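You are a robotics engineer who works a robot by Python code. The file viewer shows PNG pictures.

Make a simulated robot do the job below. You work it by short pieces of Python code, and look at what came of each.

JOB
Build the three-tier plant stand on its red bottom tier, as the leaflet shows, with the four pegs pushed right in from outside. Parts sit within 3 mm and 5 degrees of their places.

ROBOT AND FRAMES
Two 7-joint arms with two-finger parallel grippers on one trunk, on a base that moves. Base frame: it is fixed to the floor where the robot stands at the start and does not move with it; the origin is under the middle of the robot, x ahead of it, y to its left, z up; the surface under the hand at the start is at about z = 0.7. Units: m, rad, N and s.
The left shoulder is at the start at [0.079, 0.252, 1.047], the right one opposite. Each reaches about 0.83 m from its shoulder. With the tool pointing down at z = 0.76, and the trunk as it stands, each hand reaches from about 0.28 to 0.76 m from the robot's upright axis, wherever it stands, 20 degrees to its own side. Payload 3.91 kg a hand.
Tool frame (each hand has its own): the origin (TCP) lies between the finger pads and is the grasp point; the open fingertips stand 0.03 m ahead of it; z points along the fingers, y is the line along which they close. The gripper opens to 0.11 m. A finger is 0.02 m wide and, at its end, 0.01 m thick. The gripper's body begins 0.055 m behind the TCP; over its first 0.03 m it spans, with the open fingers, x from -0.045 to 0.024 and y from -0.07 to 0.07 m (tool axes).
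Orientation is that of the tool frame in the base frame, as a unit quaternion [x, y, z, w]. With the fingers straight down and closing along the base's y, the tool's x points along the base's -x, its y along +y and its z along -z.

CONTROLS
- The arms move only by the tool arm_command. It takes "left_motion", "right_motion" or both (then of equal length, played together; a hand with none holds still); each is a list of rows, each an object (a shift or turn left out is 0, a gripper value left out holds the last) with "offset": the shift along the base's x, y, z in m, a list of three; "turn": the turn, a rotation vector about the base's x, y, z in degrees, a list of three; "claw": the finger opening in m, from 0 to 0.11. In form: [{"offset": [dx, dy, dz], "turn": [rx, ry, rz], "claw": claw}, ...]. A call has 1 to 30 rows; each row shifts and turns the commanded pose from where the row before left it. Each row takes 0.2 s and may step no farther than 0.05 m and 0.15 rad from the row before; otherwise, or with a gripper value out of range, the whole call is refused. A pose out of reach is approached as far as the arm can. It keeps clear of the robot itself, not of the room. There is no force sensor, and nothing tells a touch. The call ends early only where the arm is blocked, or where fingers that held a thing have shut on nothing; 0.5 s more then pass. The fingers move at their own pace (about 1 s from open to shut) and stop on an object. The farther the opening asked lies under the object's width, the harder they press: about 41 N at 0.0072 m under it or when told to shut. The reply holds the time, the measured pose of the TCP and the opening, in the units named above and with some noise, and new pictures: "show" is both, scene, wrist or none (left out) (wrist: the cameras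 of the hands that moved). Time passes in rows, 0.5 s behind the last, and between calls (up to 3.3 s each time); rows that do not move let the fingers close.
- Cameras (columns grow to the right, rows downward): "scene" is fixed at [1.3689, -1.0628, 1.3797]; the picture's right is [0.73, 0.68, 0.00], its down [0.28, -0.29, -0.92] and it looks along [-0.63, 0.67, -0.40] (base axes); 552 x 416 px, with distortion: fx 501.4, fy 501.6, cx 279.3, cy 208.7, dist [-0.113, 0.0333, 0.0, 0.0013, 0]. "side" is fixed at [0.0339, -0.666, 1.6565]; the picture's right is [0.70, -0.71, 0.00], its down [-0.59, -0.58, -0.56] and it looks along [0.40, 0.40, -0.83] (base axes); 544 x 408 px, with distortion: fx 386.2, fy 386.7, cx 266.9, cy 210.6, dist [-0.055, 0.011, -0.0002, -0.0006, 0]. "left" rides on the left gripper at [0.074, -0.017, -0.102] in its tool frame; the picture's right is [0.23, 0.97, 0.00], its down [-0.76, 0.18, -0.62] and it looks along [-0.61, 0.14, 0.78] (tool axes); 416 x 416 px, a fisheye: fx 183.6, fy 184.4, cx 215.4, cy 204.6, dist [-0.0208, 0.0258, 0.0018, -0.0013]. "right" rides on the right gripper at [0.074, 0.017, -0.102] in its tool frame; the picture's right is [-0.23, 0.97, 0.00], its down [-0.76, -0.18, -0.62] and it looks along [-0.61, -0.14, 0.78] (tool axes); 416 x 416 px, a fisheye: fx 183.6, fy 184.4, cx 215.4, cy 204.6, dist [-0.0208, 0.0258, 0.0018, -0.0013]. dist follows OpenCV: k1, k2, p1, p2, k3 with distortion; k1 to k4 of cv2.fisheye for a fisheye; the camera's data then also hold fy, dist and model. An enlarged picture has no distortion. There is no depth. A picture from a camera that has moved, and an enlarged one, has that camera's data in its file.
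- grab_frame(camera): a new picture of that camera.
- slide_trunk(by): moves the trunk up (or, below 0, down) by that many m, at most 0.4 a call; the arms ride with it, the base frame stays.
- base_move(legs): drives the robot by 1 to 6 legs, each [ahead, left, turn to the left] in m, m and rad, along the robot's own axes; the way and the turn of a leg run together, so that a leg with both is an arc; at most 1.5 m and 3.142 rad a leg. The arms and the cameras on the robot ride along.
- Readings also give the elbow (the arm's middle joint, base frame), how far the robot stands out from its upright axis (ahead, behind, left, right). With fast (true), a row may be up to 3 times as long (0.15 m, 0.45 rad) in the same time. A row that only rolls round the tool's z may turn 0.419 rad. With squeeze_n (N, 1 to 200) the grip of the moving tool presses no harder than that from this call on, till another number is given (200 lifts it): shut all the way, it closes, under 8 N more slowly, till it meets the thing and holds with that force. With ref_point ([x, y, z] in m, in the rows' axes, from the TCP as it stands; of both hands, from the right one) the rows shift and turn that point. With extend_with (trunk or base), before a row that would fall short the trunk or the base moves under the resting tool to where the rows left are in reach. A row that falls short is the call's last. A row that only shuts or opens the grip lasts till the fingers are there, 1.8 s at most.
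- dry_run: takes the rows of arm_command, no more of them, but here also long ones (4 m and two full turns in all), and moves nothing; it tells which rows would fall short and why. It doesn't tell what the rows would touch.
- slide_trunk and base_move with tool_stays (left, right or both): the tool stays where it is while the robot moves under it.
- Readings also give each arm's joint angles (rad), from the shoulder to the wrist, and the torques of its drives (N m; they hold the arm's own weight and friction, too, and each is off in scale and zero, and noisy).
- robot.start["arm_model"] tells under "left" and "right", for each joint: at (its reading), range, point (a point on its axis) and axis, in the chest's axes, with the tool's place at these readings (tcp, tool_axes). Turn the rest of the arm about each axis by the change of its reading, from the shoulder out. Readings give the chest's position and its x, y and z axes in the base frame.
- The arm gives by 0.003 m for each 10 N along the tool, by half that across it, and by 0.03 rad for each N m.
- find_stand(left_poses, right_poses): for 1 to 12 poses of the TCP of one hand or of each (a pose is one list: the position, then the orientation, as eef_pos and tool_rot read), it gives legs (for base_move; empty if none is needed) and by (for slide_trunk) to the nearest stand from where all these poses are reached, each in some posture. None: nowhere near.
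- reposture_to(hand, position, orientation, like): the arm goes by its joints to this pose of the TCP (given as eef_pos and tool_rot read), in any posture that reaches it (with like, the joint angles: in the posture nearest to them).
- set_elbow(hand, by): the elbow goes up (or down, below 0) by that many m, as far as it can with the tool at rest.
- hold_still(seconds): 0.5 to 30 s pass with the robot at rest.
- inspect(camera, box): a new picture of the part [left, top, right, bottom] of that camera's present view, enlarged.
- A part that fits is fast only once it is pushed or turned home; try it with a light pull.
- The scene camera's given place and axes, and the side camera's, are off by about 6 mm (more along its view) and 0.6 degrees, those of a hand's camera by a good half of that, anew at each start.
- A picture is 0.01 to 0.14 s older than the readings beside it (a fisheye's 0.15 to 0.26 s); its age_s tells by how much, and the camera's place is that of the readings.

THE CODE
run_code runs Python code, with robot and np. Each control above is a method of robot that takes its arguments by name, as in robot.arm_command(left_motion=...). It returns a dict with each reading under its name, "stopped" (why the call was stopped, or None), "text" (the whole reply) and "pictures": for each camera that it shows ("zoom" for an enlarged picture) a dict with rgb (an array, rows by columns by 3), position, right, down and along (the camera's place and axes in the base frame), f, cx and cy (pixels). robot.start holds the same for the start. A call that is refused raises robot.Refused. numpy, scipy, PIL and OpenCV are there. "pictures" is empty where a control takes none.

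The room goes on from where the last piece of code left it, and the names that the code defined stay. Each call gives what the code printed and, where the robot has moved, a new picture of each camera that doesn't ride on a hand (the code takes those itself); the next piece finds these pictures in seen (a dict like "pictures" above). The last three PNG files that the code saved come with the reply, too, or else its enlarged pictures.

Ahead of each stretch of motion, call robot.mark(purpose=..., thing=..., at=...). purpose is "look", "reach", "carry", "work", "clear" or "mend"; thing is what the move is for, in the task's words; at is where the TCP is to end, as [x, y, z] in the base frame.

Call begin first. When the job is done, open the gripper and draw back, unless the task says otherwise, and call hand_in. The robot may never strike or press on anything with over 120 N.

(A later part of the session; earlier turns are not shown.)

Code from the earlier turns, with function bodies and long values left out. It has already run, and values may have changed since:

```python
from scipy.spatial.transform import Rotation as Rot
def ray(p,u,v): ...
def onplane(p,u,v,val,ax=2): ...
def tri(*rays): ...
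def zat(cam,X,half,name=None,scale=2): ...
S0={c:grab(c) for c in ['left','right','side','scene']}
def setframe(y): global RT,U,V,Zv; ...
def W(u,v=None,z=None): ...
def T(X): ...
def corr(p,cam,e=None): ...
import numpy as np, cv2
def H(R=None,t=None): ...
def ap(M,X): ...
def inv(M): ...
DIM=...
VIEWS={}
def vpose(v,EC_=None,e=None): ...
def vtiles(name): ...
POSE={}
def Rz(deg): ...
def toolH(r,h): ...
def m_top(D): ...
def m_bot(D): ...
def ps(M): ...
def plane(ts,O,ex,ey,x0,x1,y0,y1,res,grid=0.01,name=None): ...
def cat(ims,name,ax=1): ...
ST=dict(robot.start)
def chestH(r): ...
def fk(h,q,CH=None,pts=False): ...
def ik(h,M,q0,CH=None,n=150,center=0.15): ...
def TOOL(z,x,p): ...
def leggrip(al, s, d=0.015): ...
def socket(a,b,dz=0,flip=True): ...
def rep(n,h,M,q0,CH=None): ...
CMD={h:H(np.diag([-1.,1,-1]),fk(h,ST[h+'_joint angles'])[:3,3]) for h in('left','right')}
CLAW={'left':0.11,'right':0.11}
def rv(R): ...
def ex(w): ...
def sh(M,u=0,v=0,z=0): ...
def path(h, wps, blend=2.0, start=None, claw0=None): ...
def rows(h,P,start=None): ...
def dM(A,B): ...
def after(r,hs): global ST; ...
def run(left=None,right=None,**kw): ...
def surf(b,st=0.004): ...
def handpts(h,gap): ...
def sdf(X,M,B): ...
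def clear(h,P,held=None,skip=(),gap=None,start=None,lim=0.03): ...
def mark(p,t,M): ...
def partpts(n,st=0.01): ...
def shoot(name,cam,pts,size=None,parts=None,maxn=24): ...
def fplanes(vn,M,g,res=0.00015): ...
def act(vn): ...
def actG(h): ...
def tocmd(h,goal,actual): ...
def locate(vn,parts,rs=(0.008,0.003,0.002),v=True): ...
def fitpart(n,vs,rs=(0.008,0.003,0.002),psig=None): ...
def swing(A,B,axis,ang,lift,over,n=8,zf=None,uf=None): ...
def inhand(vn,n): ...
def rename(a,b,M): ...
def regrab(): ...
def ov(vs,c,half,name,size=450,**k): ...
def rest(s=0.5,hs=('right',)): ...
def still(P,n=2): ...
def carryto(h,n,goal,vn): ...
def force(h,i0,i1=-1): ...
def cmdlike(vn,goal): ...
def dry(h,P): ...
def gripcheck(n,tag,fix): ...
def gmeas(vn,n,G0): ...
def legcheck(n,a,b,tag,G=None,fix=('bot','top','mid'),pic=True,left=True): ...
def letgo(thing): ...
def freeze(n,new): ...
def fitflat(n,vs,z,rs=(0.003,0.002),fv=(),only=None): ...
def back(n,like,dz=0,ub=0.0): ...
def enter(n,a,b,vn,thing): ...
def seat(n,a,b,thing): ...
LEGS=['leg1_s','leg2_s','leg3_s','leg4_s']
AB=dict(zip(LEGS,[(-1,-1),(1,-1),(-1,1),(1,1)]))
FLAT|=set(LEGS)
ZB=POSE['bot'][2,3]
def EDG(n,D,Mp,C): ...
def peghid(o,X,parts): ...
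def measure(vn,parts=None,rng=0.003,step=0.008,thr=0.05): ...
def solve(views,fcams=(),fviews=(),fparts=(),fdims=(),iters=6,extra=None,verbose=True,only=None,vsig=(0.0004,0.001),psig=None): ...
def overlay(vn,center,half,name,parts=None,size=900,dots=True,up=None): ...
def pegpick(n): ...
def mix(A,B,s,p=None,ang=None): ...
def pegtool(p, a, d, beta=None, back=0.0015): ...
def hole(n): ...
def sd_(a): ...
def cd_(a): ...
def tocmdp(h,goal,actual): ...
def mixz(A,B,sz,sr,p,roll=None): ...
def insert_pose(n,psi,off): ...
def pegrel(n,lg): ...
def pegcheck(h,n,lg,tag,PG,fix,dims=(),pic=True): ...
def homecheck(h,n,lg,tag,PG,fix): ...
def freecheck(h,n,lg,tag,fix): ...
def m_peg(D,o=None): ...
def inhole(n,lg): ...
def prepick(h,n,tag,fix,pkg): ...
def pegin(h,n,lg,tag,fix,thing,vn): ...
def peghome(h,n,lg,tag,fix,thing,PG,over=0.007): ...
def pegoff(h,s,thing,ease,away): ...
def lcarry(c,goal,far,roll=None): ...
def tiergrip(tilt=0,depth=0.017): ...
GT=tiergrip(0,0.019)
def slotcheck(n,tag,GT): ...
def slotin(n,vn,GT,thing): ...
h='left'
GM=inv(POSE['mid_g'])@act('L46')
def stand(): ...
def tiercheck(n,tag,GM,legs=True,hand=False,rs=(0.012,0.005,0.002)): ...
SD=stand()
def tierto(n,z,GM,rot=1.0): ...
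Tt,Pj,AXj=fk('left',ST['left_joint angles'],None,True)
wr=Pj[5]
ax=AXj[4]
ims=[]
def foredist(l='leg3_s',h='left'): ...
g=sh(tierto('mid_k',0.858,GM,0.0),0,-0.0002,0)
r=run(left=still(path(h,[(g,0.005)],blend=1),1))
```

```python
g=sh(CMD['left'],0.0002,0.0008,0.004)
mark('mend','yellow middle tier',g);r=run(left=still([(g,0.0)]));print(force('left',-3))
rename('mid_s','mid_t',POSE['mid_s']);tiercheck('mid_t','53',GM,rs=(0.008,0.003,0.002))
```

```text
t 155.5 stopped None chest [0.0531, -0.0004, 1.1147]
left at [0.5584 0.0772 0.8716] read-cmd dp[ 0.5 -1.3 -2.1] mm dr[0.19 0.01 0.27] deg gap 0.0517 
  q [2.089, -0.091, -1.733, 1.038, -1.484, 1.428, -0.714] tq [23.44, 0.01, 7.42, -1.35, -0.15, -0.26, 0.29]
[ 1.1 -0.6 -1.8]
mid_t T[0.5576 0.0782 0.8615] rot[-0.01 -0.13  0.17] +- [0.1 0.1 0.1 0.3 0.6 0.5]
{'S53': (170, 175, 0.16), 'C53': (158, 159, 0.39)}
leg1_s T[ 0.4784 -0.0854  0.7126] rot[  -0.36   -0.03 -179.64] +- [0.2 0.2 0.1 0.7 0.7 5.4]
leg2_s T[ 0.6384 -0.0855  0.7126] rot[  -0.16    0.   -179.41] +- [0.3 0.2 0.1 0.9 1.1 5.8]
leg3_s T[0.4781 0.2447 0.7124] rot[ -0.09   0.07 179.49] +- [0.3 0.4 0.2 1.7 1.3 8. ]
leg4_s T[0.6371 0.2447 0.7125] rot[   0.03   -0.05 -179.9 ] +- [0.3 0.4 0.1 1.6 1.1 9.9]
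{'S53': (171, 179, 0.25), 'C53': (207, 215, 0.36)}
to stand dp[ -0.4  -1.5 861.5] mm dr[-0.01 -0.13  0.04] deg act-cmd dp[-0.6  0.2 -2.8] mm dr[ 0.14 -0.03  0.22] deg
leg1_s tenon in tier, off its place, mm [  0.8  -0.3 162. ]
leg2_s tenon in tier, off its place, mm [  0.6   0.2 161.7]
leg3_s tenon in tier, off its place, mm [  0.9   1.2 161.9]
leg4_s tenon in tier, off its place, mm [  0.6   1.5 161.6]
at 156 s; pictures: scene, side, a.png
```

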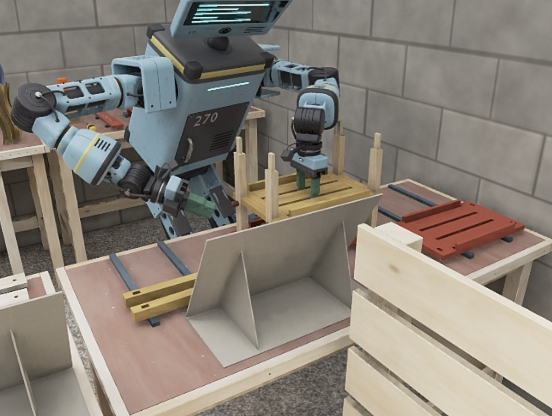

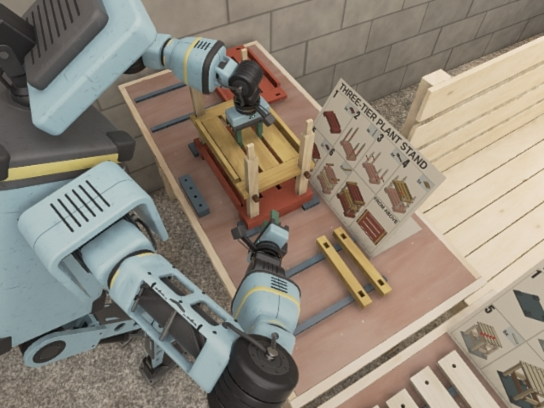

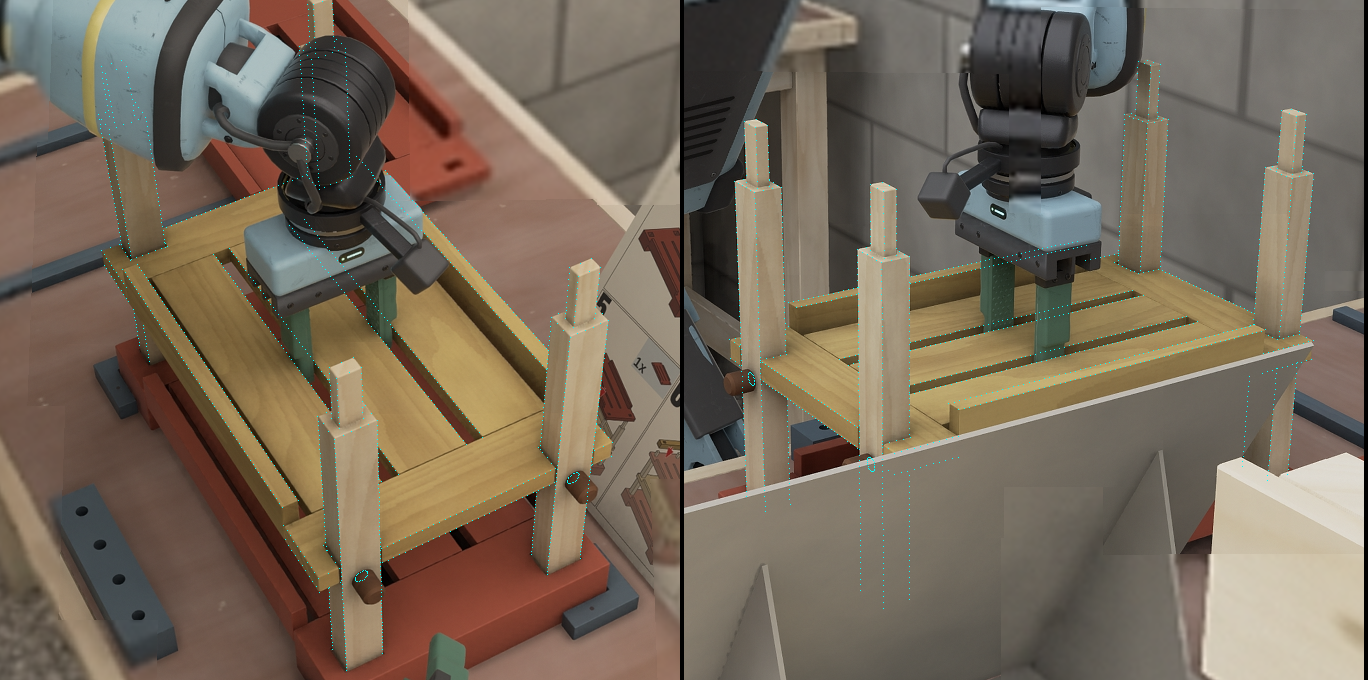

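```python
g=sh(CMD['left'],0.0002,0.0013,0.0005)
mark('mend','yellow middle tier',g);r=run(left=still([(g,0.0)]));print(force('left',-4))
rename('mid_t','mid_u',POSE['mid_t']);tiercheck('mid_u','54',GM,rs=(0.008,0.003,0.002))
```

```text
t 156.2 stopped None chest [0.0532, -0.0004, 1.1147]
left at [0.5593 0.0795 0.8726] read-cmd dp[ 1.3 -0.2 -1.6] mm dr[ 0.12 -0.08  0.27] deg gap 0.0517 
  q [2.089, -0.089, -1.733, 1.035, -1.484, 1.429, -0.717] tq [23.58, 0.11, 7.89, -1.53, -0.07, -0.13, 0.37]
[ 0.4 -0.3 -0.6]
mid_u T[0.5583 0.0792 0.8617] rot[-0.04 -0.13  0.19] +- [0.1 0.1 0.1 0.3 0.6 0.5]
{'S54': (167, 175, 0.19), 'C54': (158, 159, 0.42)}
leg1_s T[ 0.4783 -0.0853  0.7125] rot[   0.03   -0.03 -179.61] +- [0.2 0.2 0.1 0.7 0.7 5.4]
leg2_s T[ 0.6383 -0.0854  0.7125] rot[   0.04    0.01 -179.51] +- [0.3 0.2 0.1 0.9 1.1 5.7]
leg3_s T[0.4782 0.2448 0.7124] rot[ -0.12   0.02 179.58] +- [0.3 0.4 0.2 1.7 1.3 8.1]
leg4_s T[0.6371 0.245  0.7125] rot[   0.     -0.06 -179.99] +- [0.3 0.4 0.1 1.5 1.1 9.2]
{'S54': (172, 183, 0.2), 'C54': (210, 218, 0.39)}
to stand dp[  0.4  -0.5 861.7] mm dr[-0.04 -0.13  0.06] deg act-cmd dp[-0.1 -0.  -3.1] mm dr[ 0.12 -0.03  0.25] deg
leg1_s tenon in tier, off its place, mm [ -0.1   0.8 161.7]
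leg2_s tenon in tier, off its place, mm [ -0.3   0.2 161.4]
leg3_s tenon in tier, off its place, mm [  0.6   0.1 161.8]
leg4_s tenon in tier, off its place, mm [ -0.    0.4 161.6]
at 156 s; pictures: scene, side, a.png
```

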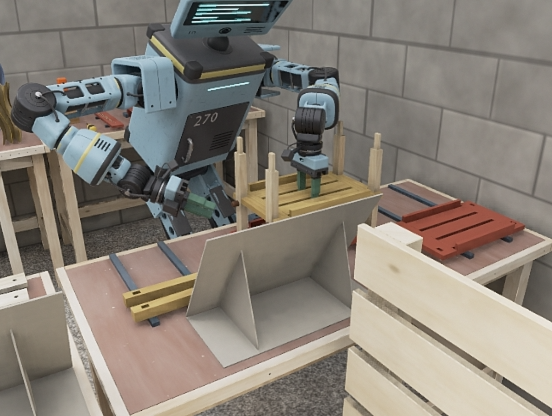

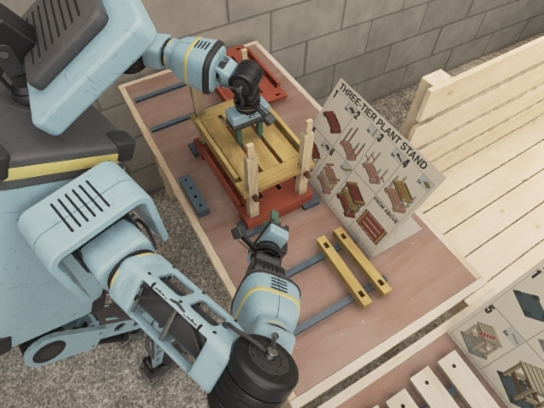

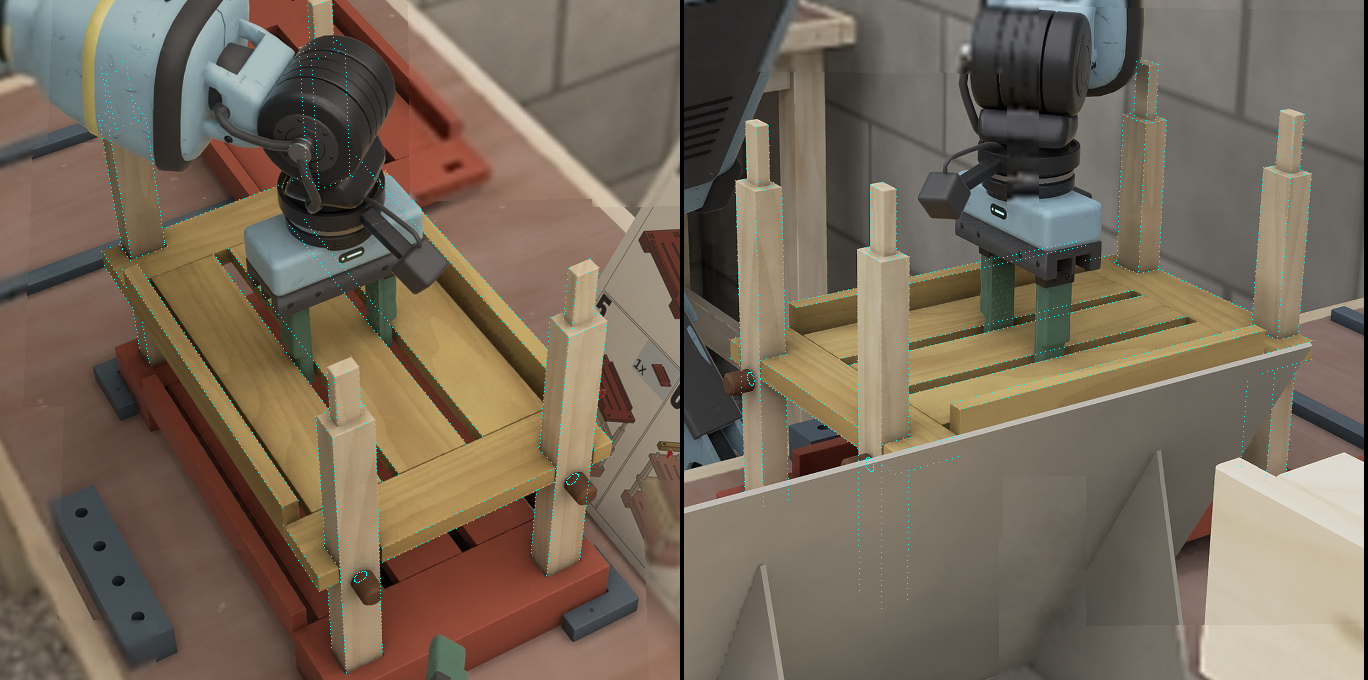

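```python
g=sh(CMD['left'],-0.0002,0.0002,-0.0018)
mark('carry','yellow middle tier',g);r=run(left=[(g,0.0),(g,0.0),(g,0.0545)]);print(force('left',-5))
rename('mid_u','mid_v',POSE['mid_u']);tiercheck('mid_v','55',GM,rs=(0.01,0.004,0.002))
slotcheck('mid_v','55b',GT)
```

```text
t 157.4 stopped None chest [0.0528, -0.0004, 1.1147]
left at [0.5583 0.08   0.872 ] read-cmd dp[ 0.5  0.  -0.4] mm dr[ 0.12 -0.08  0.27] deg gap 0.0522 
  q [2.089, -0.087, -1.733, 1.037, -1.484, 1.429, -0.717] tq [20.78, -0.55, 6.29, -1.49, -0.05, -0.16, 0.37]
[ 0.4 -0.6 -6.5]
mid_v T[0.5579 0.08   0.8606] rot[ 0.01 -0.02  0.17] +- [0.1 0.1 0.1 0.3 0.6 0.5]
{'S55': (168, 174, 0.17), 'C55': (155, 156, 0.4)}
leg1_s T[ 0.4783 -0.0854  0.7125] rot[   0.03   -0.03 -179.61] +- [0.2 0.2 0.1 0.7 0.7 5.4]
leg2_s T[ 0.6383 -0.0855  0.7126] rot[   0.05   -0.   -179.51] +- [0.3 0.2 0.1 0.9 1.1 5.8]
leg3_s T[0.4781 0.2447 0.7123] rot[ -0.07   0.   179.61] +- [0.3 0.4 0.2 1.7 1.3 8.1]
leg4_s T[0.6368 0.245  0.7125] rot[ -0.02  -0.09 179.94] +- [0.3 0.4 0.1 1.6 1.1 9.8]
{'S55': (168, 182, 0.2), 'C55': (204, 214, 0.34)}
to stand dp[ -0.    0.3 860.6] mm dr[ 0.01 -0.02  0.04] deg act-cmd dp[-0.3  0.6 -2.4] mm dr[0.16 0.07 0.22] deg
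leg1_s tenon in tier, off its place, mm [  0.2   0.  162.8]
leg2_s tenon in tier, off its place, mm [ -0.1  -0.5 162.8]
leg3_s tenon in tier, off its place, mm [  0.7  -0.5 162.5]
leg4_s tenon in tier, off its place, mm [ -0.1  -0.3 162.7]
L55b [ 2.8  0.7  0.2  0.7 -3.2  0.9] +- [0.5 1.5 1.2 2.4 1.6 1.9]
{'L55b': (58, 58, 0.27)}
act-goal dp[-0.2 -0.9  2.9] mm dr[-0.24 -0.18 -0.23] deg act-cmd dp[-0.1 -0.8  0. ] mm dr[ 0.1  -0.02  0.22] deg
tips in tier [[ 25.9434  -1.1099 -16.0576]
 [-26.2559  -0.8986 -16.224 ]]
at 157 s; pictures: scene, side, a.png, b.png
```

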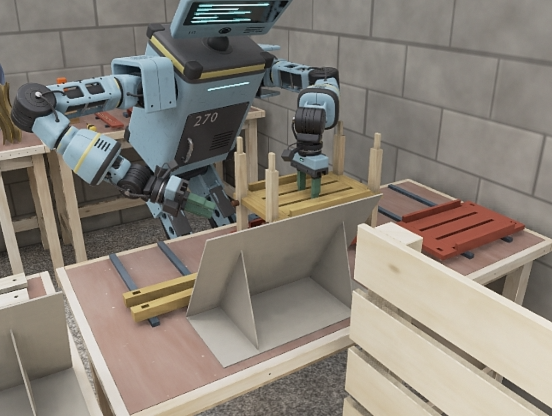

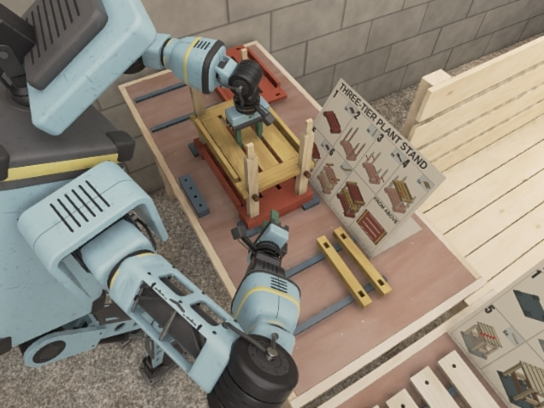

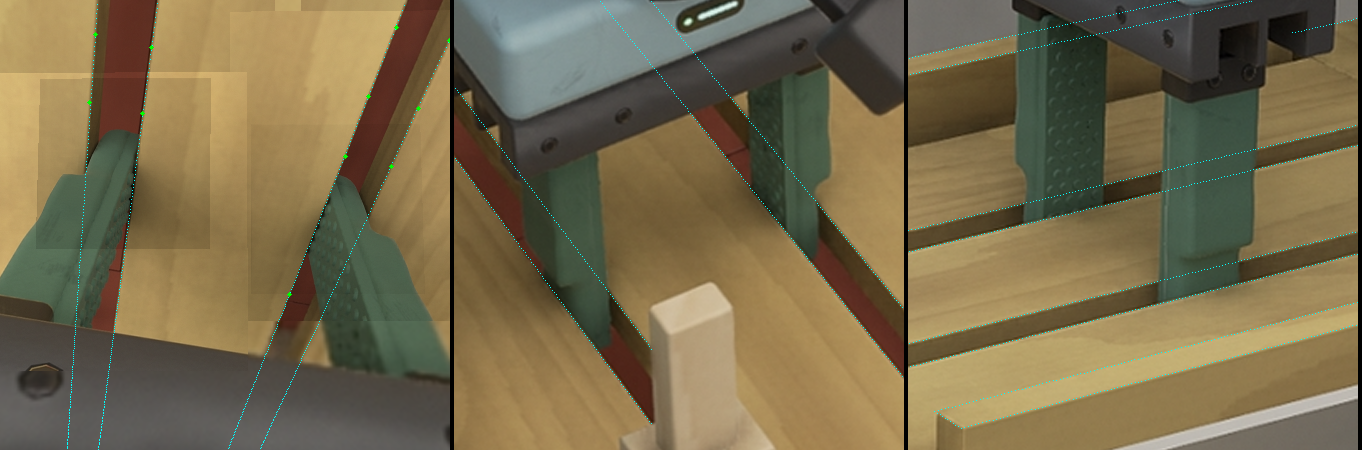

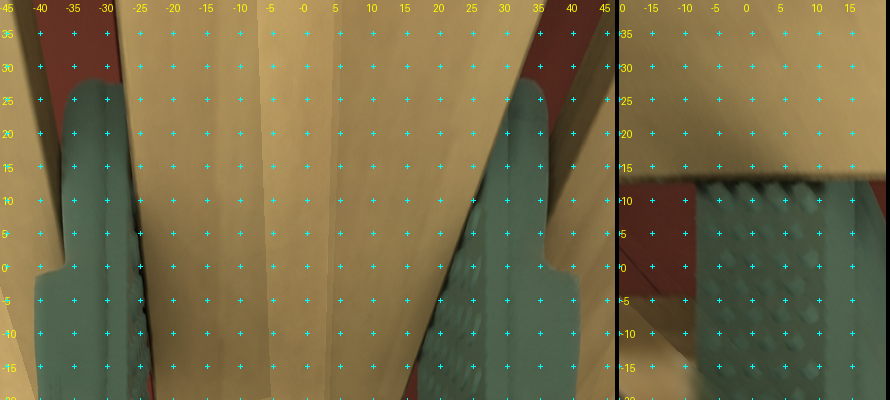

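```python
rest(0.5,('left',))
```

```text
t 157.9 stopped None chest [0.0528, -0.0004, 1.1147]
left at [0.5583 0.08   0.8719] read-cmd dp[ 0.5  0.  -0.5] mm dr[ 0.12 -0.08  0.27] deg gap 0.0553 
  q [2.089, -0.087, -1.733, 1.035, -1.484, 1.429, -0.717] tq [20.94, -0.5, 6.41, -1.26, -0.04, -0.13, 0.33]
at 158 s; pictures: scene, side
```

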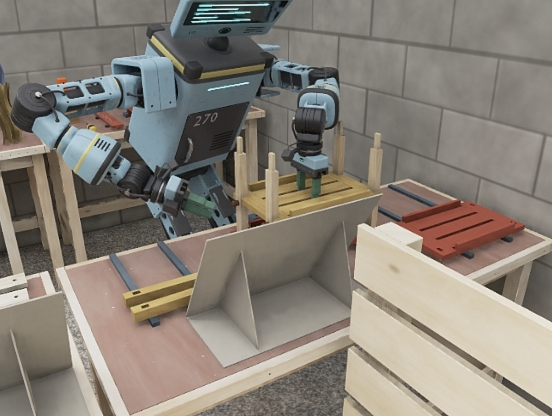

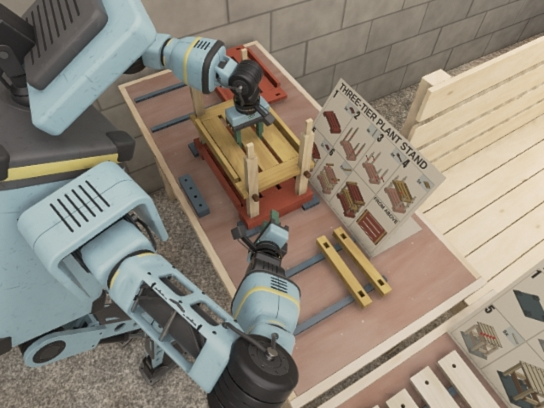

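```python
c=CMD['left'];g=sh(c,0,0,0.03)
mark('clear','yellow middle tier',g);r=run(left=path(h,[(sh(c,0,0,0.006),0.004)],blend=0));print(force('left',-2))
rename('mid_v','mid_w',POSE['mid_v']);shoot('S56','side',['mid_w']);shoot('C56','scene',['mid_w']);fitpart('mid_w',['S56','C56'],rs=(0.012,0.005,0.002));print(dM(POSE['mid_w'],POSE['mid_v']))
# where to stand for the top tier and the rails
def pl(M): return [float(x) for x in M[:3,3]]+[float(x) for x in Rot.from_matrix(M[:3,:3]).as_quat()]
def railgrip(tilt,depth=0.02):
    z=np.array([sd_(tilt),0,-cd_(tilt)]);x=np.array([-cd_(tilt),0,-sd_(tilt)])
    return H(np.stack([x,np.cross(z,x),z],1),np.array([0,0,-0.013])-z*0.017)
LP=[POSE['top']@GT,sh(POSE['top'],0,0,0.05)@GT,sh(SD,0,0,1.07)@GT,sh(SD,0,0,0.997)@GT]
RP=[POSE['rail1']@railgrip(20),POSE['rail2']@railgrip(20),sh(SD,0,0.165,1.06)@railgrip(20),sh(SD,0,-0.165,1.06)@railgrip(20)]
print(robot.find_stand(left_poses=[pl(M) for M in LP],right_poses=[pl(M) for M in RP])['text'])
```

```text
t 159.1 stopped None chest [0.0527, -0.0004, 1.1147]
left at [0.5576 0.0809 0.8786] read-cmd dp[-0.3  1.   0.2] mm dr[ 0.03 -0.01  0.27] deg gap 0.0521 
  q [2.098, -0.086, -1.726, 1.038, -1.478, 1.438, -0.717] tq [20.44, -0.65, 6.06, -1.25, -0.23, -0.32, 0.32]
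[ 1.3 -0.2 -1.7]
mid_w T[0.558  0.08   0.8605] rot[-0.03  0.02  0.19] +- [0.1 0.1 0.1 0.3 0.6 0.5]
{'S56': (167, 170, 0.21), 'C56': (157, 158, 0.4)}
dp[ 0.1 -0.1 -0.1] mm dr[-0.04  0.04  0.02] deg
legs: [[0.225, 0.15, 0.0], [0.0, 0.0, -0.262]]
by: 0.0
at 159 s; pictures: scene, side, 1575_zoom.png, 1577_zoom.png, 1578_zoom.png
```

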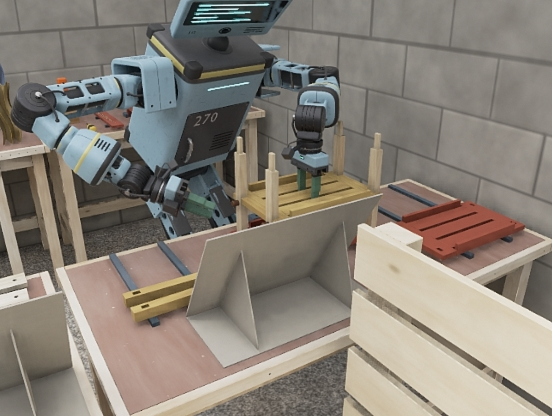

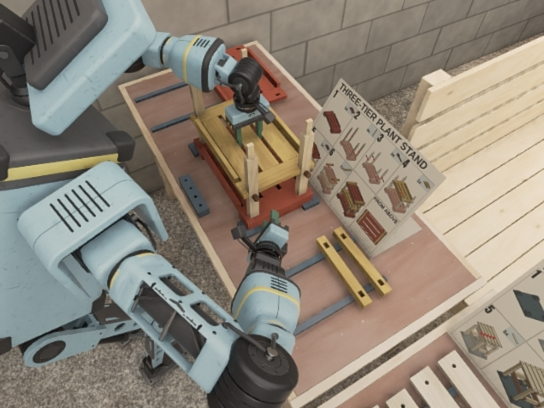

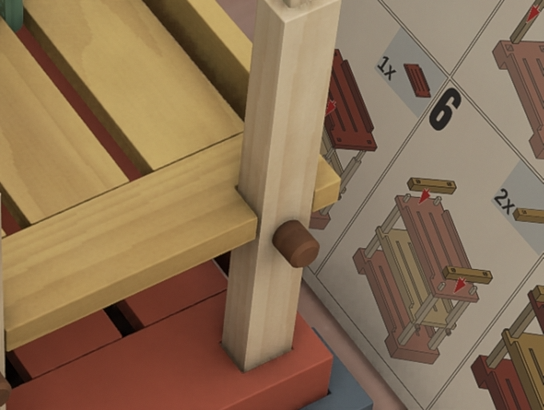

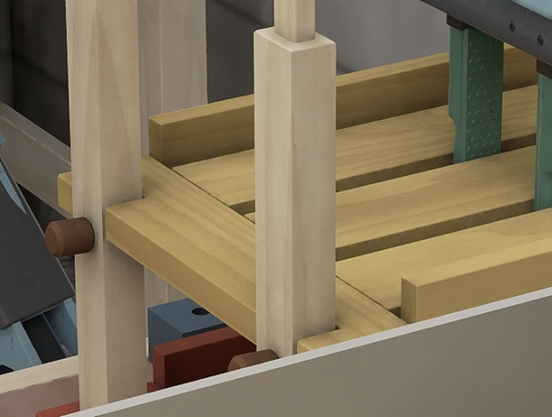

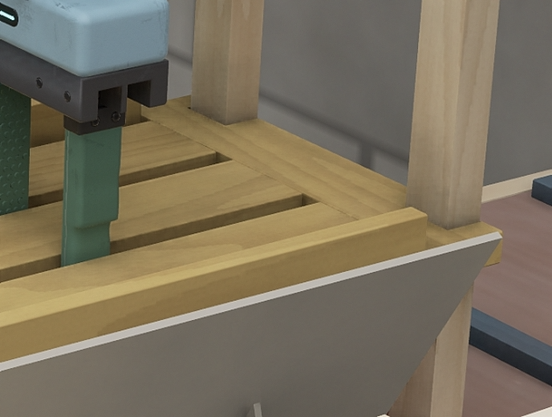

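```python
l0=corr(S0['left'],'left');r0=corr(S0['right'],'right')
for n,a,b in(('right knee front',(165,29),(231,35)),('left knee front',(228,42),(298,31)),('right toe',(184,38),(226,42))):
    X,e=tri(ray(l0,*a),ray(r0,*b));print(n,X,e)
for a in((285,115),(320,78),(345,45)):print('wall foot',onplane(l0,*a,0))
sd=corr(S0['side'],'side');print('knee side',onplane(sd,183,318,-0.12,1),'toe',onplane(sd,186,350,0.02))
BM=H(Rz(-15.1),W(0.115,0.12,0));h='left';c=CMD[h]
wait=inv(BM)@sh(POSE['top'],0,0,0.11)@GT;print(ps(wait))
P=path(h,[(sh(c,0,0,0.02),0.008),(sh(c,0,0.01,0.19),0.045),(mix(c,wait,0.3,[0.55,0.2,1.09]),0.045),(mix(c,wait,0.7,[0.53,0.36,1.07]),0.045),(wait,0.045)],blend=2.5)
dry(h,P);clear(h,P,lim=0.05)
```

```text
right knee front [ 0.1521 -0.1218  0.389 ] [0.6, 0.6]
left knee front [0.1675 0.1262 0.4178] [5.4, 5.4]
right toe [ 0.1101 -0.1122  0.0406] [2.2, 2.2]
wall foot [0.4174 0.5958 0.    ]
wall foot [0.0839 0.7416 0.    ]
wall foot [-0.2267  0.8409  0.    ]
knee side [ 0.1491 -0.12    0.2699] toe [ 0.0938 -0.1379  0.02  ]
T[0.5001 0.5386 0.8464] rot[180.     0.   -75.94]
22 rows: every row is in reach
clear: {'fing-mid_w': (-7, 0), 'fore-leg3_s': (13, 0), 'fing-leg3_s': (35, 11)} ik 0.29 0.0
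at 159 s; pictures: scene, side
```

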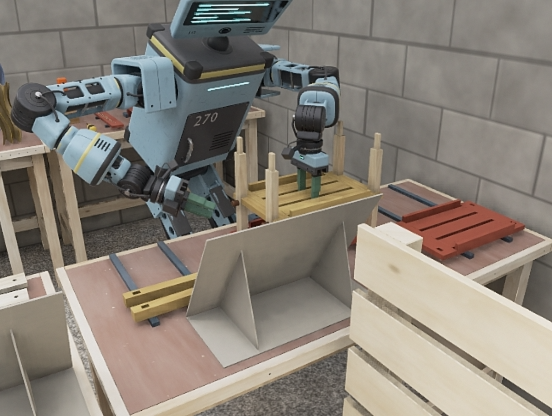

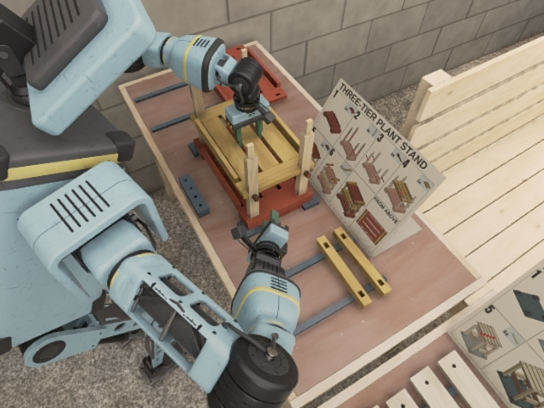

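```python
BM=H(Rz(-15.1),W(0.115,0.10,0));wait=inv(BM)@sh(POSE['top'],0,0,0.11)@GT
P=path(h,[(sh(c,0,0,0.022),0.008),(sh(c,0,0.0,0.19),0.045),(mix(c,wait,0.3,[0.55,0.2,1.095]),0.045),(mix(c,wait,0.7,[0.53,0.38,1.075]),0.045),(wait,0.045)],blend=2.5)
assert dry(h,P);clear(h,P,lim=0.06)
mark('reach','red top tier',POSE['top']@GT);r=run(left=P);print(T(r['left_elbow']),T(r['right_elbow']))
for hh in('left','right'):print(hh,'after the step',T(ap(BM,r[hh+'_elbow'])),T(ap(BM,r[hh+'_eef_pos'])))
PEGS=['peg1_s','peg0_s','peg2_s','peg3_s']
def survey(tag,extra=(),pegs=True,hands=()):
    S,C='S'+tag,'C'+tag
    for l in LEGS+PEGS+['bot']:freeze(l,l+'_'+tag)
    for l in LEGS:FLAT.discard(l)
    shoot(S,'side',list(extra)+LEGS+PEGS+['bot']);shoot(C,'scene',list(extra)+LEGS+PEGS);vs=[S,C]
    fitflat('bot',[S],ZB);fitpart(list(extra)+LEGS,vs,rs=(0.008,0.003,0.002),psig=(0.001,0.02))
    for hh in hands:
        R=hh[0].upper()+tag;shoot(R,hh,list(extra)+LEGS+PEGS+['bot'],size=70);locate(R,list(extra)+LEGS+['bot'],rs=(0.012,0.006,0.003,0.002));vs.append(R)
    if pegs:
        for rg in(0.006,0.003,0.002):
            for v in vs:measure(v,PEGS,rng=rg if v[0] in'RL' else rg/2.5)
            solve(vs,fparts=PEGS,only=PEGS,iters=3,psig=(0.002,0.02),verbose=rg==0.002,extra=lambda *a:sum([inhole(p,l)(*a) for p,l in zip(PEGS,LEGS)],[]))
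    for p,l in zip(PEGS,LEGS):
        print(l,'foot',np.round(ap(inv(socket(*AB[l],flip=False)),POSE[l][:3,3])*1000,1),'top',np.round(ap(inv(socket(*AB[l],flip=False)),ap(POSE[l],[0,0,0.3108]))*1000,1),'peg gap',round(abs(ap(inv(POSE[l]),POSE[p][:3,3])[1])*1000-10,1))
    for n in extra:print(n,dM(POSE[n],POSE['bot']))
    ov([S,C],POSE['bot'][:3,3]+[0,0,0.14],0.26,'a.png',size=680,parts=[],dots=False)
rename('mid_w','mid_x',POSE['mid_w']);survey('57',['mid_x'],hands=['right'])
```

```text
23 rows: every row is in reach
clear: {'fing-mid_w': (-7, 0), 'fore-leg3_s': (13, 0), 'fing-leg3_s': (40, 12), 'fing-leg4_s': (59, 11)} ik 0.28 0.0
t 164.4 stopped None chest [0.0524, -0.0002, 1.112]
left at [0.4954 0.5588 0.8443] read-cmd dp[ 0.6  0.9 -2.1] mm dr[ 0.02  0.26 -0.09] deg gap 0.0549 
  q [2.039, 0.787, -1.716, 1.073, -1.513, 1.401, -1.306] tq [19.98, 0.58, 5.93, -1.32, -0.13, -0.22, 0.36]
[0.1908 0.5338 1.0851] [ 0.2403 -0.5412  1.1129]
left after the step [0.4383 0.5657 1.0851] [0.7389 0.5104 0.8443]
right after the step [ 0.206  -0.4851  1.1129] [ 0.5171 -0.2113  0.8483]
bot T[0.5577 0.0793 0.7455] rot[0.   0.   0.09] +- [0.1 0.1 0.  0.6]
{'S57': (87, 90, 0.4)}
mid_x T[0.558  0.0801 0.8605] rot[-0.    0.    0.15] +- [0.  0.1 0.  0.3 0.5 0.4]
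leg1_s T[ 0.4784 -0.0854  0.7125] rot[   0.06   -0.02 -179.6 ] +- [0.2 0.2 0.1 0.8 0.7 5.4]
leg2_s T[ 0.6381 -0.0854  0.7125] rot[   0.07   -0.01 -179.45] +- [0.3 0.2 0.1 1.  1.2 5.8]
leg3_s T[0.478  0.2447 0.7125] rot[  -0.07   -0.02 -179.97] +- [0.3 0.4 0.1 1.7 1.1 7.5]
leg4_s T[0.6373 0.2449 0.7126] rot[   0.01   -0.01 -179.99] +- [0.3 0.4 0.1 1.5 1.  7.2]
{'S57': (460, 465, 0.21), 'C57': (404, 410, 0.35)}
R57 [ 0.  -0.2 -0.9  0.5 -0.9 -1.2] +- [0.1 0.1 0.1 0.3 0.4 0.2]
{'R57': (381, 389, 0.31)}
peg1_s T[ 0.4786 -0.0957  0.8425] axis[-0.0136  0.9958 -0.0906] +- [0.1 0.1 0.1 6.9 1.8 7.1]
peg0_s T[ 0.6384 -0.0956  0.8425] axis[-0.0194  0.9955 -0.0929] +- [0.1 0.1 0.1 7.2 1.8 7.7]
peg2_s T[0.478  0.2545 0.8414] axis[ 0.0088 -1.      0.0014] +- [ 0.6  1.9  0.2 19.3  5.  19.9]
peg3_s T[0.6373 0.2561 0.8415] axis[ 0.004  -1.     -0.0012] +- [ 0.4  0.6  0.2 19.1  5.1 19.6]
{'S57': (44, 45, 0.29), 'C57': (29, 30, 0.39), 'R57': (40, 42, 0.75)}
leg1_s foot [  0.4   0.4 -33. ] top [  0.5   0.8 277.8] peg gap 0.4
leg2_s foot [  0.2   0.2 -33. ] top [  0.2   0.5 277.8] peg gap 0.4
leg3_s foot [  0.6   0.5 -33.1] top [  0.7   0.1 277.7] peg gap -0.0
leg4_s foot [ -0.1   0.5 -33. ] top [ -0.1   0.5 277.8] peg gap 1.2
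mid_x dp[  0.3   0.8 115. ] mm dr[-0.    0.    0.07] deg
at 164 s; pictures: scene, side, a.png
```

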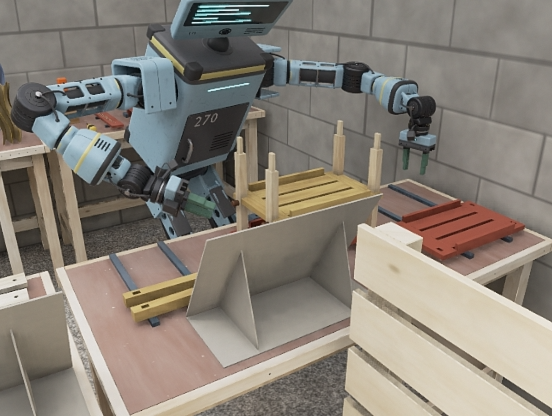

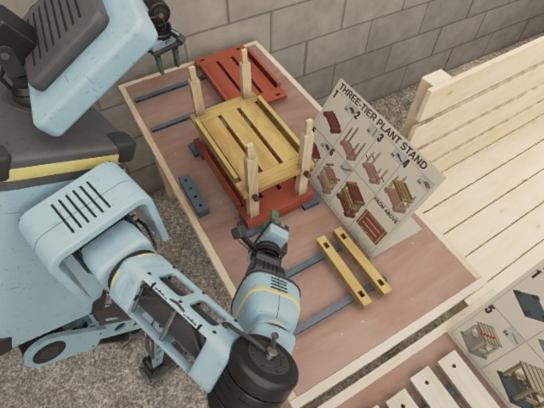

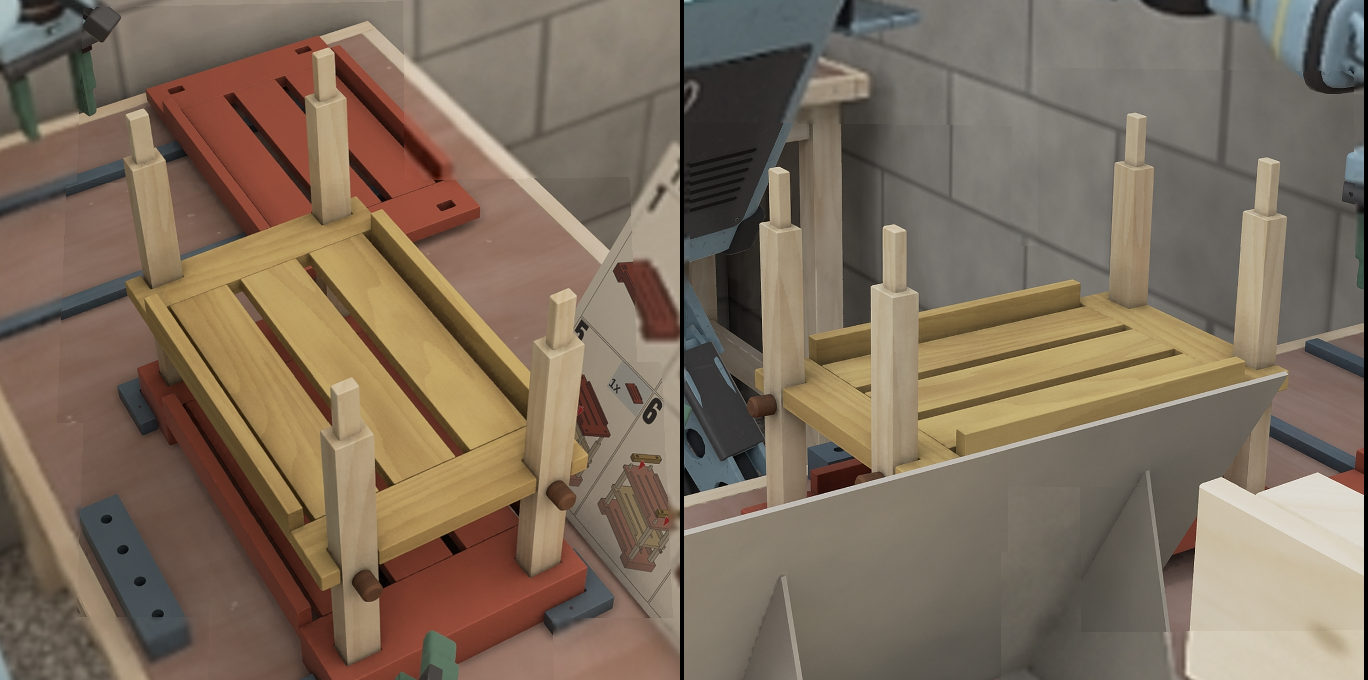

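```python
def inhole(n,lg): return lambda ec,ve,po,di:list((ap(inv(po[lg]),ap(po[n],[0,0,0.01]))-[0,0,di['l_h']-0.0002])[[0,2]]/0.0004)
for p in PEGS[:2]:
    for a in(-0.009,0.035):VIEWS['R57']['tiles'].insert(0,zat('right',ap(POSE[p],[0,0,a]),24))
    for cam,v in(('side','S57'),('scene','C57')):VIEWS[v]['tiles'].insert(0,zat(cam,POSE[p][:3,3],25))
for p in PEGS[2:]:VIEWS['R57']['tiles'].insert(0,zat('right',ap(POSE[p],[0,0,0.02]),24))
vs=['R57','S57','C57']
for k in range(3):
    for v in vs:measure(v,PEGS,rng=0.002 if v[0] in'RL' else 0.0007)
    solve(vs,fparts=PEGS,only=PEGS,iters=3,psig=(0.002,0.05),verbose=k==2,extra=lambda *a:sum([inhole(p,l)(*a) for p,l in zip(PEGS,LEGS)],[]))
for p,l in zip(PEGS,LEGS):print(p,np.degrees(np.arccos(abs(T(POSE[p][:3,2])[1]))),ap(inv(POSE[l]),ap(POSE[p],[[0,0,0],[0,0,0.02]]))*1000)
ov(vs,POSE['peg1_s'][:3,3],0.03,'a.png',parts=['peg1_s'],dots=False);ov(vs,POSE['peg0_s'][:3,3],0.035,'b.png',parts=['peg0_s'],dots=False)
# hole size from the close hand view
for vn,lg in(('R30','leg1_s_31a'),('L41','leg3_s_42a')):
    lg=[n for n in VIEWS[vn]['parts'] if n.startswith(lg[:6])][0];M=POSE[lg];s=np.sign(ap(inv(M),vpose(VIEWS[vn])[:3,3])[1])
    ims.append(plane(vtiles(vn),ap(M,[0,s*0.01,DIM['l_h']]),M[:3,0],Zv,-0.008,0.008,-0.008,0.008,0.00003,0.002))
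cat(ims[-2:],'c.png')
```

```text
peg1_s T[ 0.4787 -0.0956  0.8426] axis[-0.0098  0.9977 -0.0668] +- [ 0.1  0.1  0.1 10.   2.5 10.1]
peg0_s T[ 0.6387 -0.0957  0.8426] axis[-0.015   0.9976 -0.0682] +- [ 0.1  0.1  0.1 10.1  2.5 12.4]
peg2_s T[0.478  0.2545 0.8417] axis[ 0.0088 -1.      0.0031] +- [ 0.8  1.9  0.6 47.  12.2 48.6]
peg3_s T[0.6373 0.256  0.8418] axis[ 0.0032 -1.      0.0011] +- [ 0.8  0.9  0.6 45.6 12.2 45.1]
{'R57': (42, 44, 0.36), 'S57': (44, 45, 0.24), 'C57': (28, 30, 0.41)}
peg1_s 3.869809574132902 [[ -0.2321  10.3844 130.0581]
 [ -0.1737  -9.5722 128.7437]]
peg0_s 4.005750843799373 [[ -0.4786  10.4163 130.1233]
 [ -0.3717  -9.5384 128.7826]]
peg2_s 0.5335451789046085 [[  0.0816  -9.9663 129.1947]
 [ -0.0816  10.0329 129.2821]]
peg3_s 0.1925419047557636 [[  0.0306 -11.0781 129.2288]
 [ -0.0302   8.9218 129.2483]]
at 164 s; pictures: a.png, b.png, c.png
```

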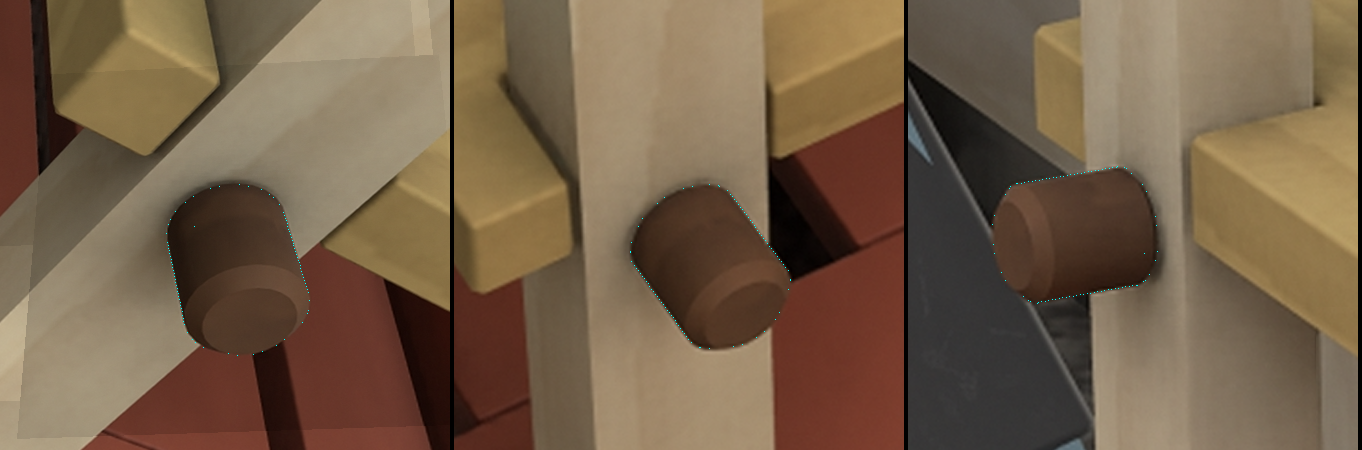

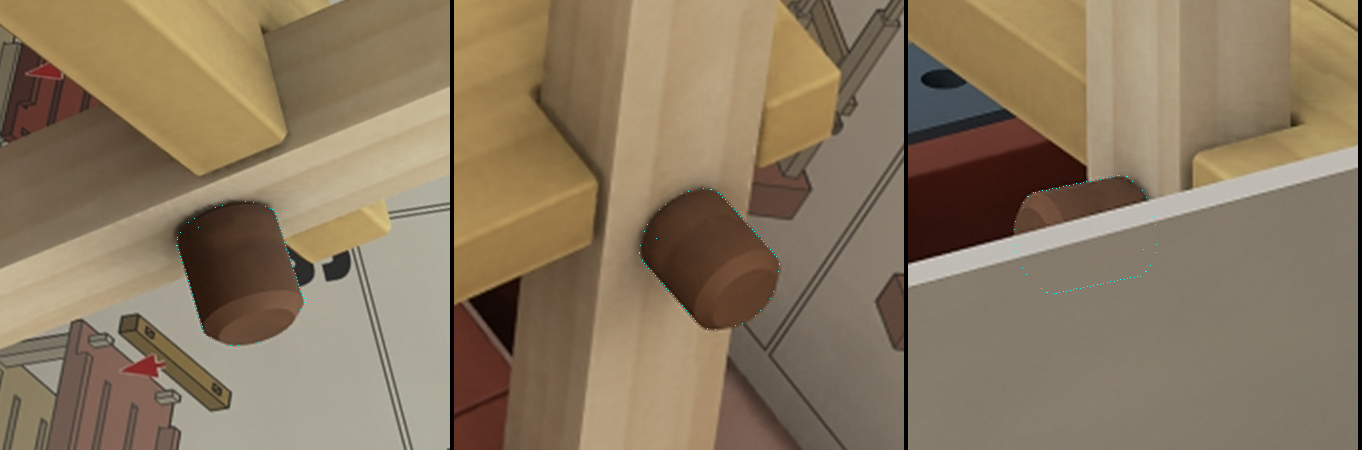

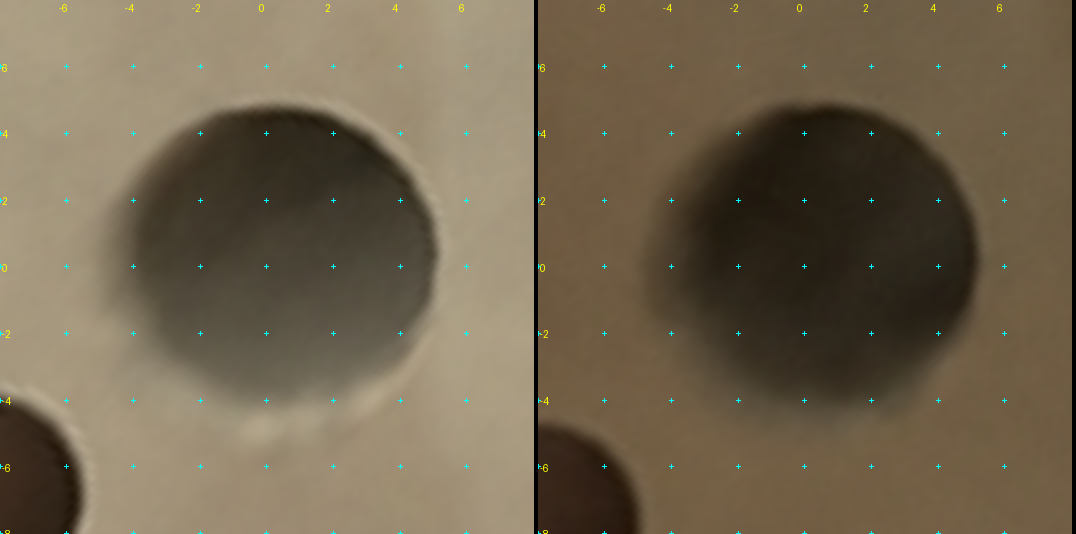

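```python
d=Rz(7.55)@BM[:3,3];print(d)
mark('reach','red top tier',POSE['top']@GT)
r=robot.base_move(legs=[[float(d[0]),float(d[1]),float(np.radians(-15.1))]]);print(r['text'])
for hh in('left','right'):CMD[hh]=toolH(r,hh)
after(r,['left','right'])
for hh in('left','right'):print(hh,ps(CMD[hh]),T(r[hh+'_elbow']),T(fk(hh,ST[hh+'_joint angles'],None,True)[1][1]))
```

```text
[0.1271 0.084  0.    ]
time_s: 166.2
left_eef_pos: [0.8457, 0.2979, 0.8442]
left_tool_rot: [-0.599, 0.801, 0.001, 0.001]
left_finger_gap: 0.0549
left_joint angles: [2.04, 0.789, -1.717, 1.08, -1.517, 1.396, -1.3]
left_joint torques: [20.23, 0.27, 6.52, -1.37, -0.01, -0.12, 0.27]
left_elbow: [0.5721, 0.4324, 1.0843]
right_eef_pos: [0.4414, -0.3388, 0.8475]
right_tool_rot: [0.602, 0.569, 0.533, 0.175]
right_finger_gap: 0.0285
right_joint angles: [0.534, 1.672, -0.812, 2.286, 1.517, 0.291, 1.682]
right_joint torques: [8.26, 17.27, 7.85, 2.05, 0.04, 0.7, 0.08]
right_elbow: [0.0682, -0.522, 1.1136]
trunk travel left (down, up): [-0.367, 0.147]
robot x, y, heading: [0.1364, 0.0657, -0.264]
stands out: [0.681, 0.302, 0.535, 0.655]
chest position: [0.1864, 0.0523, 1.1116]
chest axes: [[0.8386, -0.2295, -0.494], [0.2638, 0.9646, -0.0002], [0.4766, -0.1301, 0.8695]]
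t 166.2 stopped None chest [0.1864, 0.0523, 1.1116]
left at [0.7389 0.5079 0.8442] read-cmd dp[0. 0. 0.] mm dr[0. 0. 0.] deg gap 0.0549 
  q [2.04, 0.789, -1.717, 1.08, -1.517, 1.396, -1.3] tq [20.23, 0.27, 6.52, -1.37, -0.01, -0.12, 0.27]
right at [ 0.5144 -0.2121  0.8475] read-cmd dp[0. 0. 0.] mm dr[0. 0. 0.] deg gap 0.0285 
  q [0.534, 1.672, -0.812, 2.286, 1.517, 0.291, 1.682] tq [8.26, 17.27, 7.85, 2.05, 0.04, 0.7, 0.08]
left T[0.7389 0.5079 0.8442] rot[179.98   0.16 -91.32] [0.4397 0.5665 1.0843] [0.1846 0.351  1.1017]
right T[ 0.5144 -0.2121  0.8475] rot[114.44 -26.24 118.95] [ 0.2018 -0.4862  1.1136] [ 0.1829 -0.153   1.1018]
at 166 s; pictures: scene, side
```

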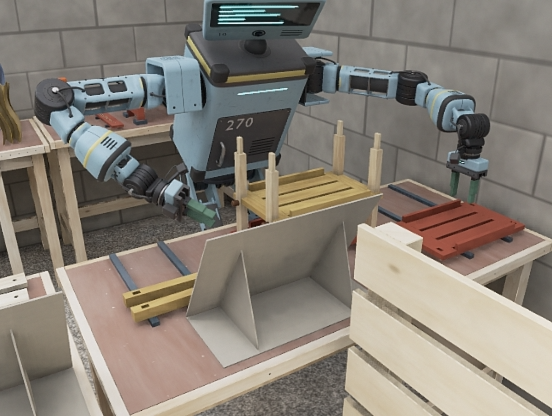

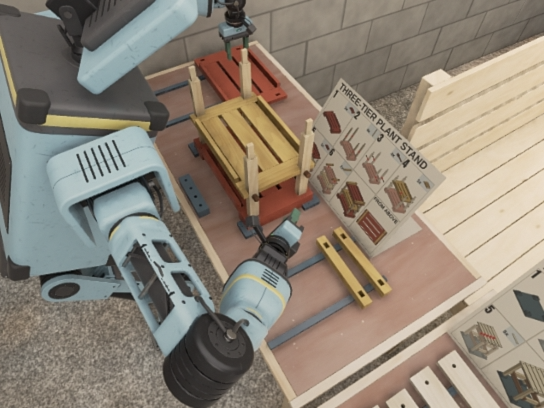

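```python
shoot('L58','left',['top','bot','leg3_s','leg4_s','mid_x'],size=90,maxn=20);shoot('S58','side',['top']);shoot('C58','scene',['top'])
freeze('top','top_0')
for v in('L58','S58','C58'):VIEWS[v]['parts'][VIEWS[v]['parts'].index('top_0')]='top'
fitpart('top',['S58','C58'],rs=(0.004,0.002));print(dM(POSE['top'],POSE['top_0']))
locate('L58',['top'],rs=(0.015,0.008,0.003,0.002));print('act-cmd',dM(act('L58'),CMD['left']))
g=tocmd('left',sh(POSE['top']@GT,0,0,0.027),act('L58'))
P=still(path('left',[(g,0.025)]));assert dry('left',P+[(sh(g,0,0,-0.03),CLAW['left'])])
mark('reach','red top tier',POSE['top']@GT);r=run(left=P)
slotcheck('top','59',GT)
```

```text
top T[0.7381 0.5097 0.7274] rot[ 0.    0.   -1.12] +- [0.  0.1 0.  0.4]
{'S58': (177, 179, 0.25), 'C58': (209, 214, 0.25)}
dp[0.  0.  0.1] mm dr[ 0.    0.   -0.07] deg
L58 [ 3.2  0.4  1.2 -0.4 -0.2  2.6] +- [0.5 0.4 0.2 1.7 1.7 1.3]
{'L58': (135, 135, 0.45)}
act-cmd dp[-1.5 -1.  -1.2] mm dr[-0.05  0.11  0.02] deg
9 rows: every row is in reach
t 167.9 stopped None chest [0.1863, 0.0523, 1.1117]
left at [0.7392 0.5114 0.7622] read-cmd dp[-0.4  0.7 -2.4] mm dr[ 0.11  0.13 -0.19] deg gap 0.0549 
  q [1.89, 0.728, -1.717, 0.953, -1.532, 1.26, -1.358] tq [20.1, 1.26, 5.89, -1.36, -0.03, -0.15, 0.3]
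L59 [ 2.4 -0.5  1.9 -0.3 -1.8  3.5] +- [0.3 0.4 0.3 2.  1.6 1.5]
{'L59': (77, 77, 0.36)}
act-goal dp[ 1.2  1.2 25.1] mm dr[ 0.14  0.09 -0.25] deg act-cmd dp[-0.2  0.1 -3. ] mm dr[ 0.1   0.2  -0.23] deg
tips in tier [[ 28.6275   1.1615   6.0698]
 [-26.2719   1.3972   6.1606]]
at 168 s; pictures: scene, side, a.png, b.png
```

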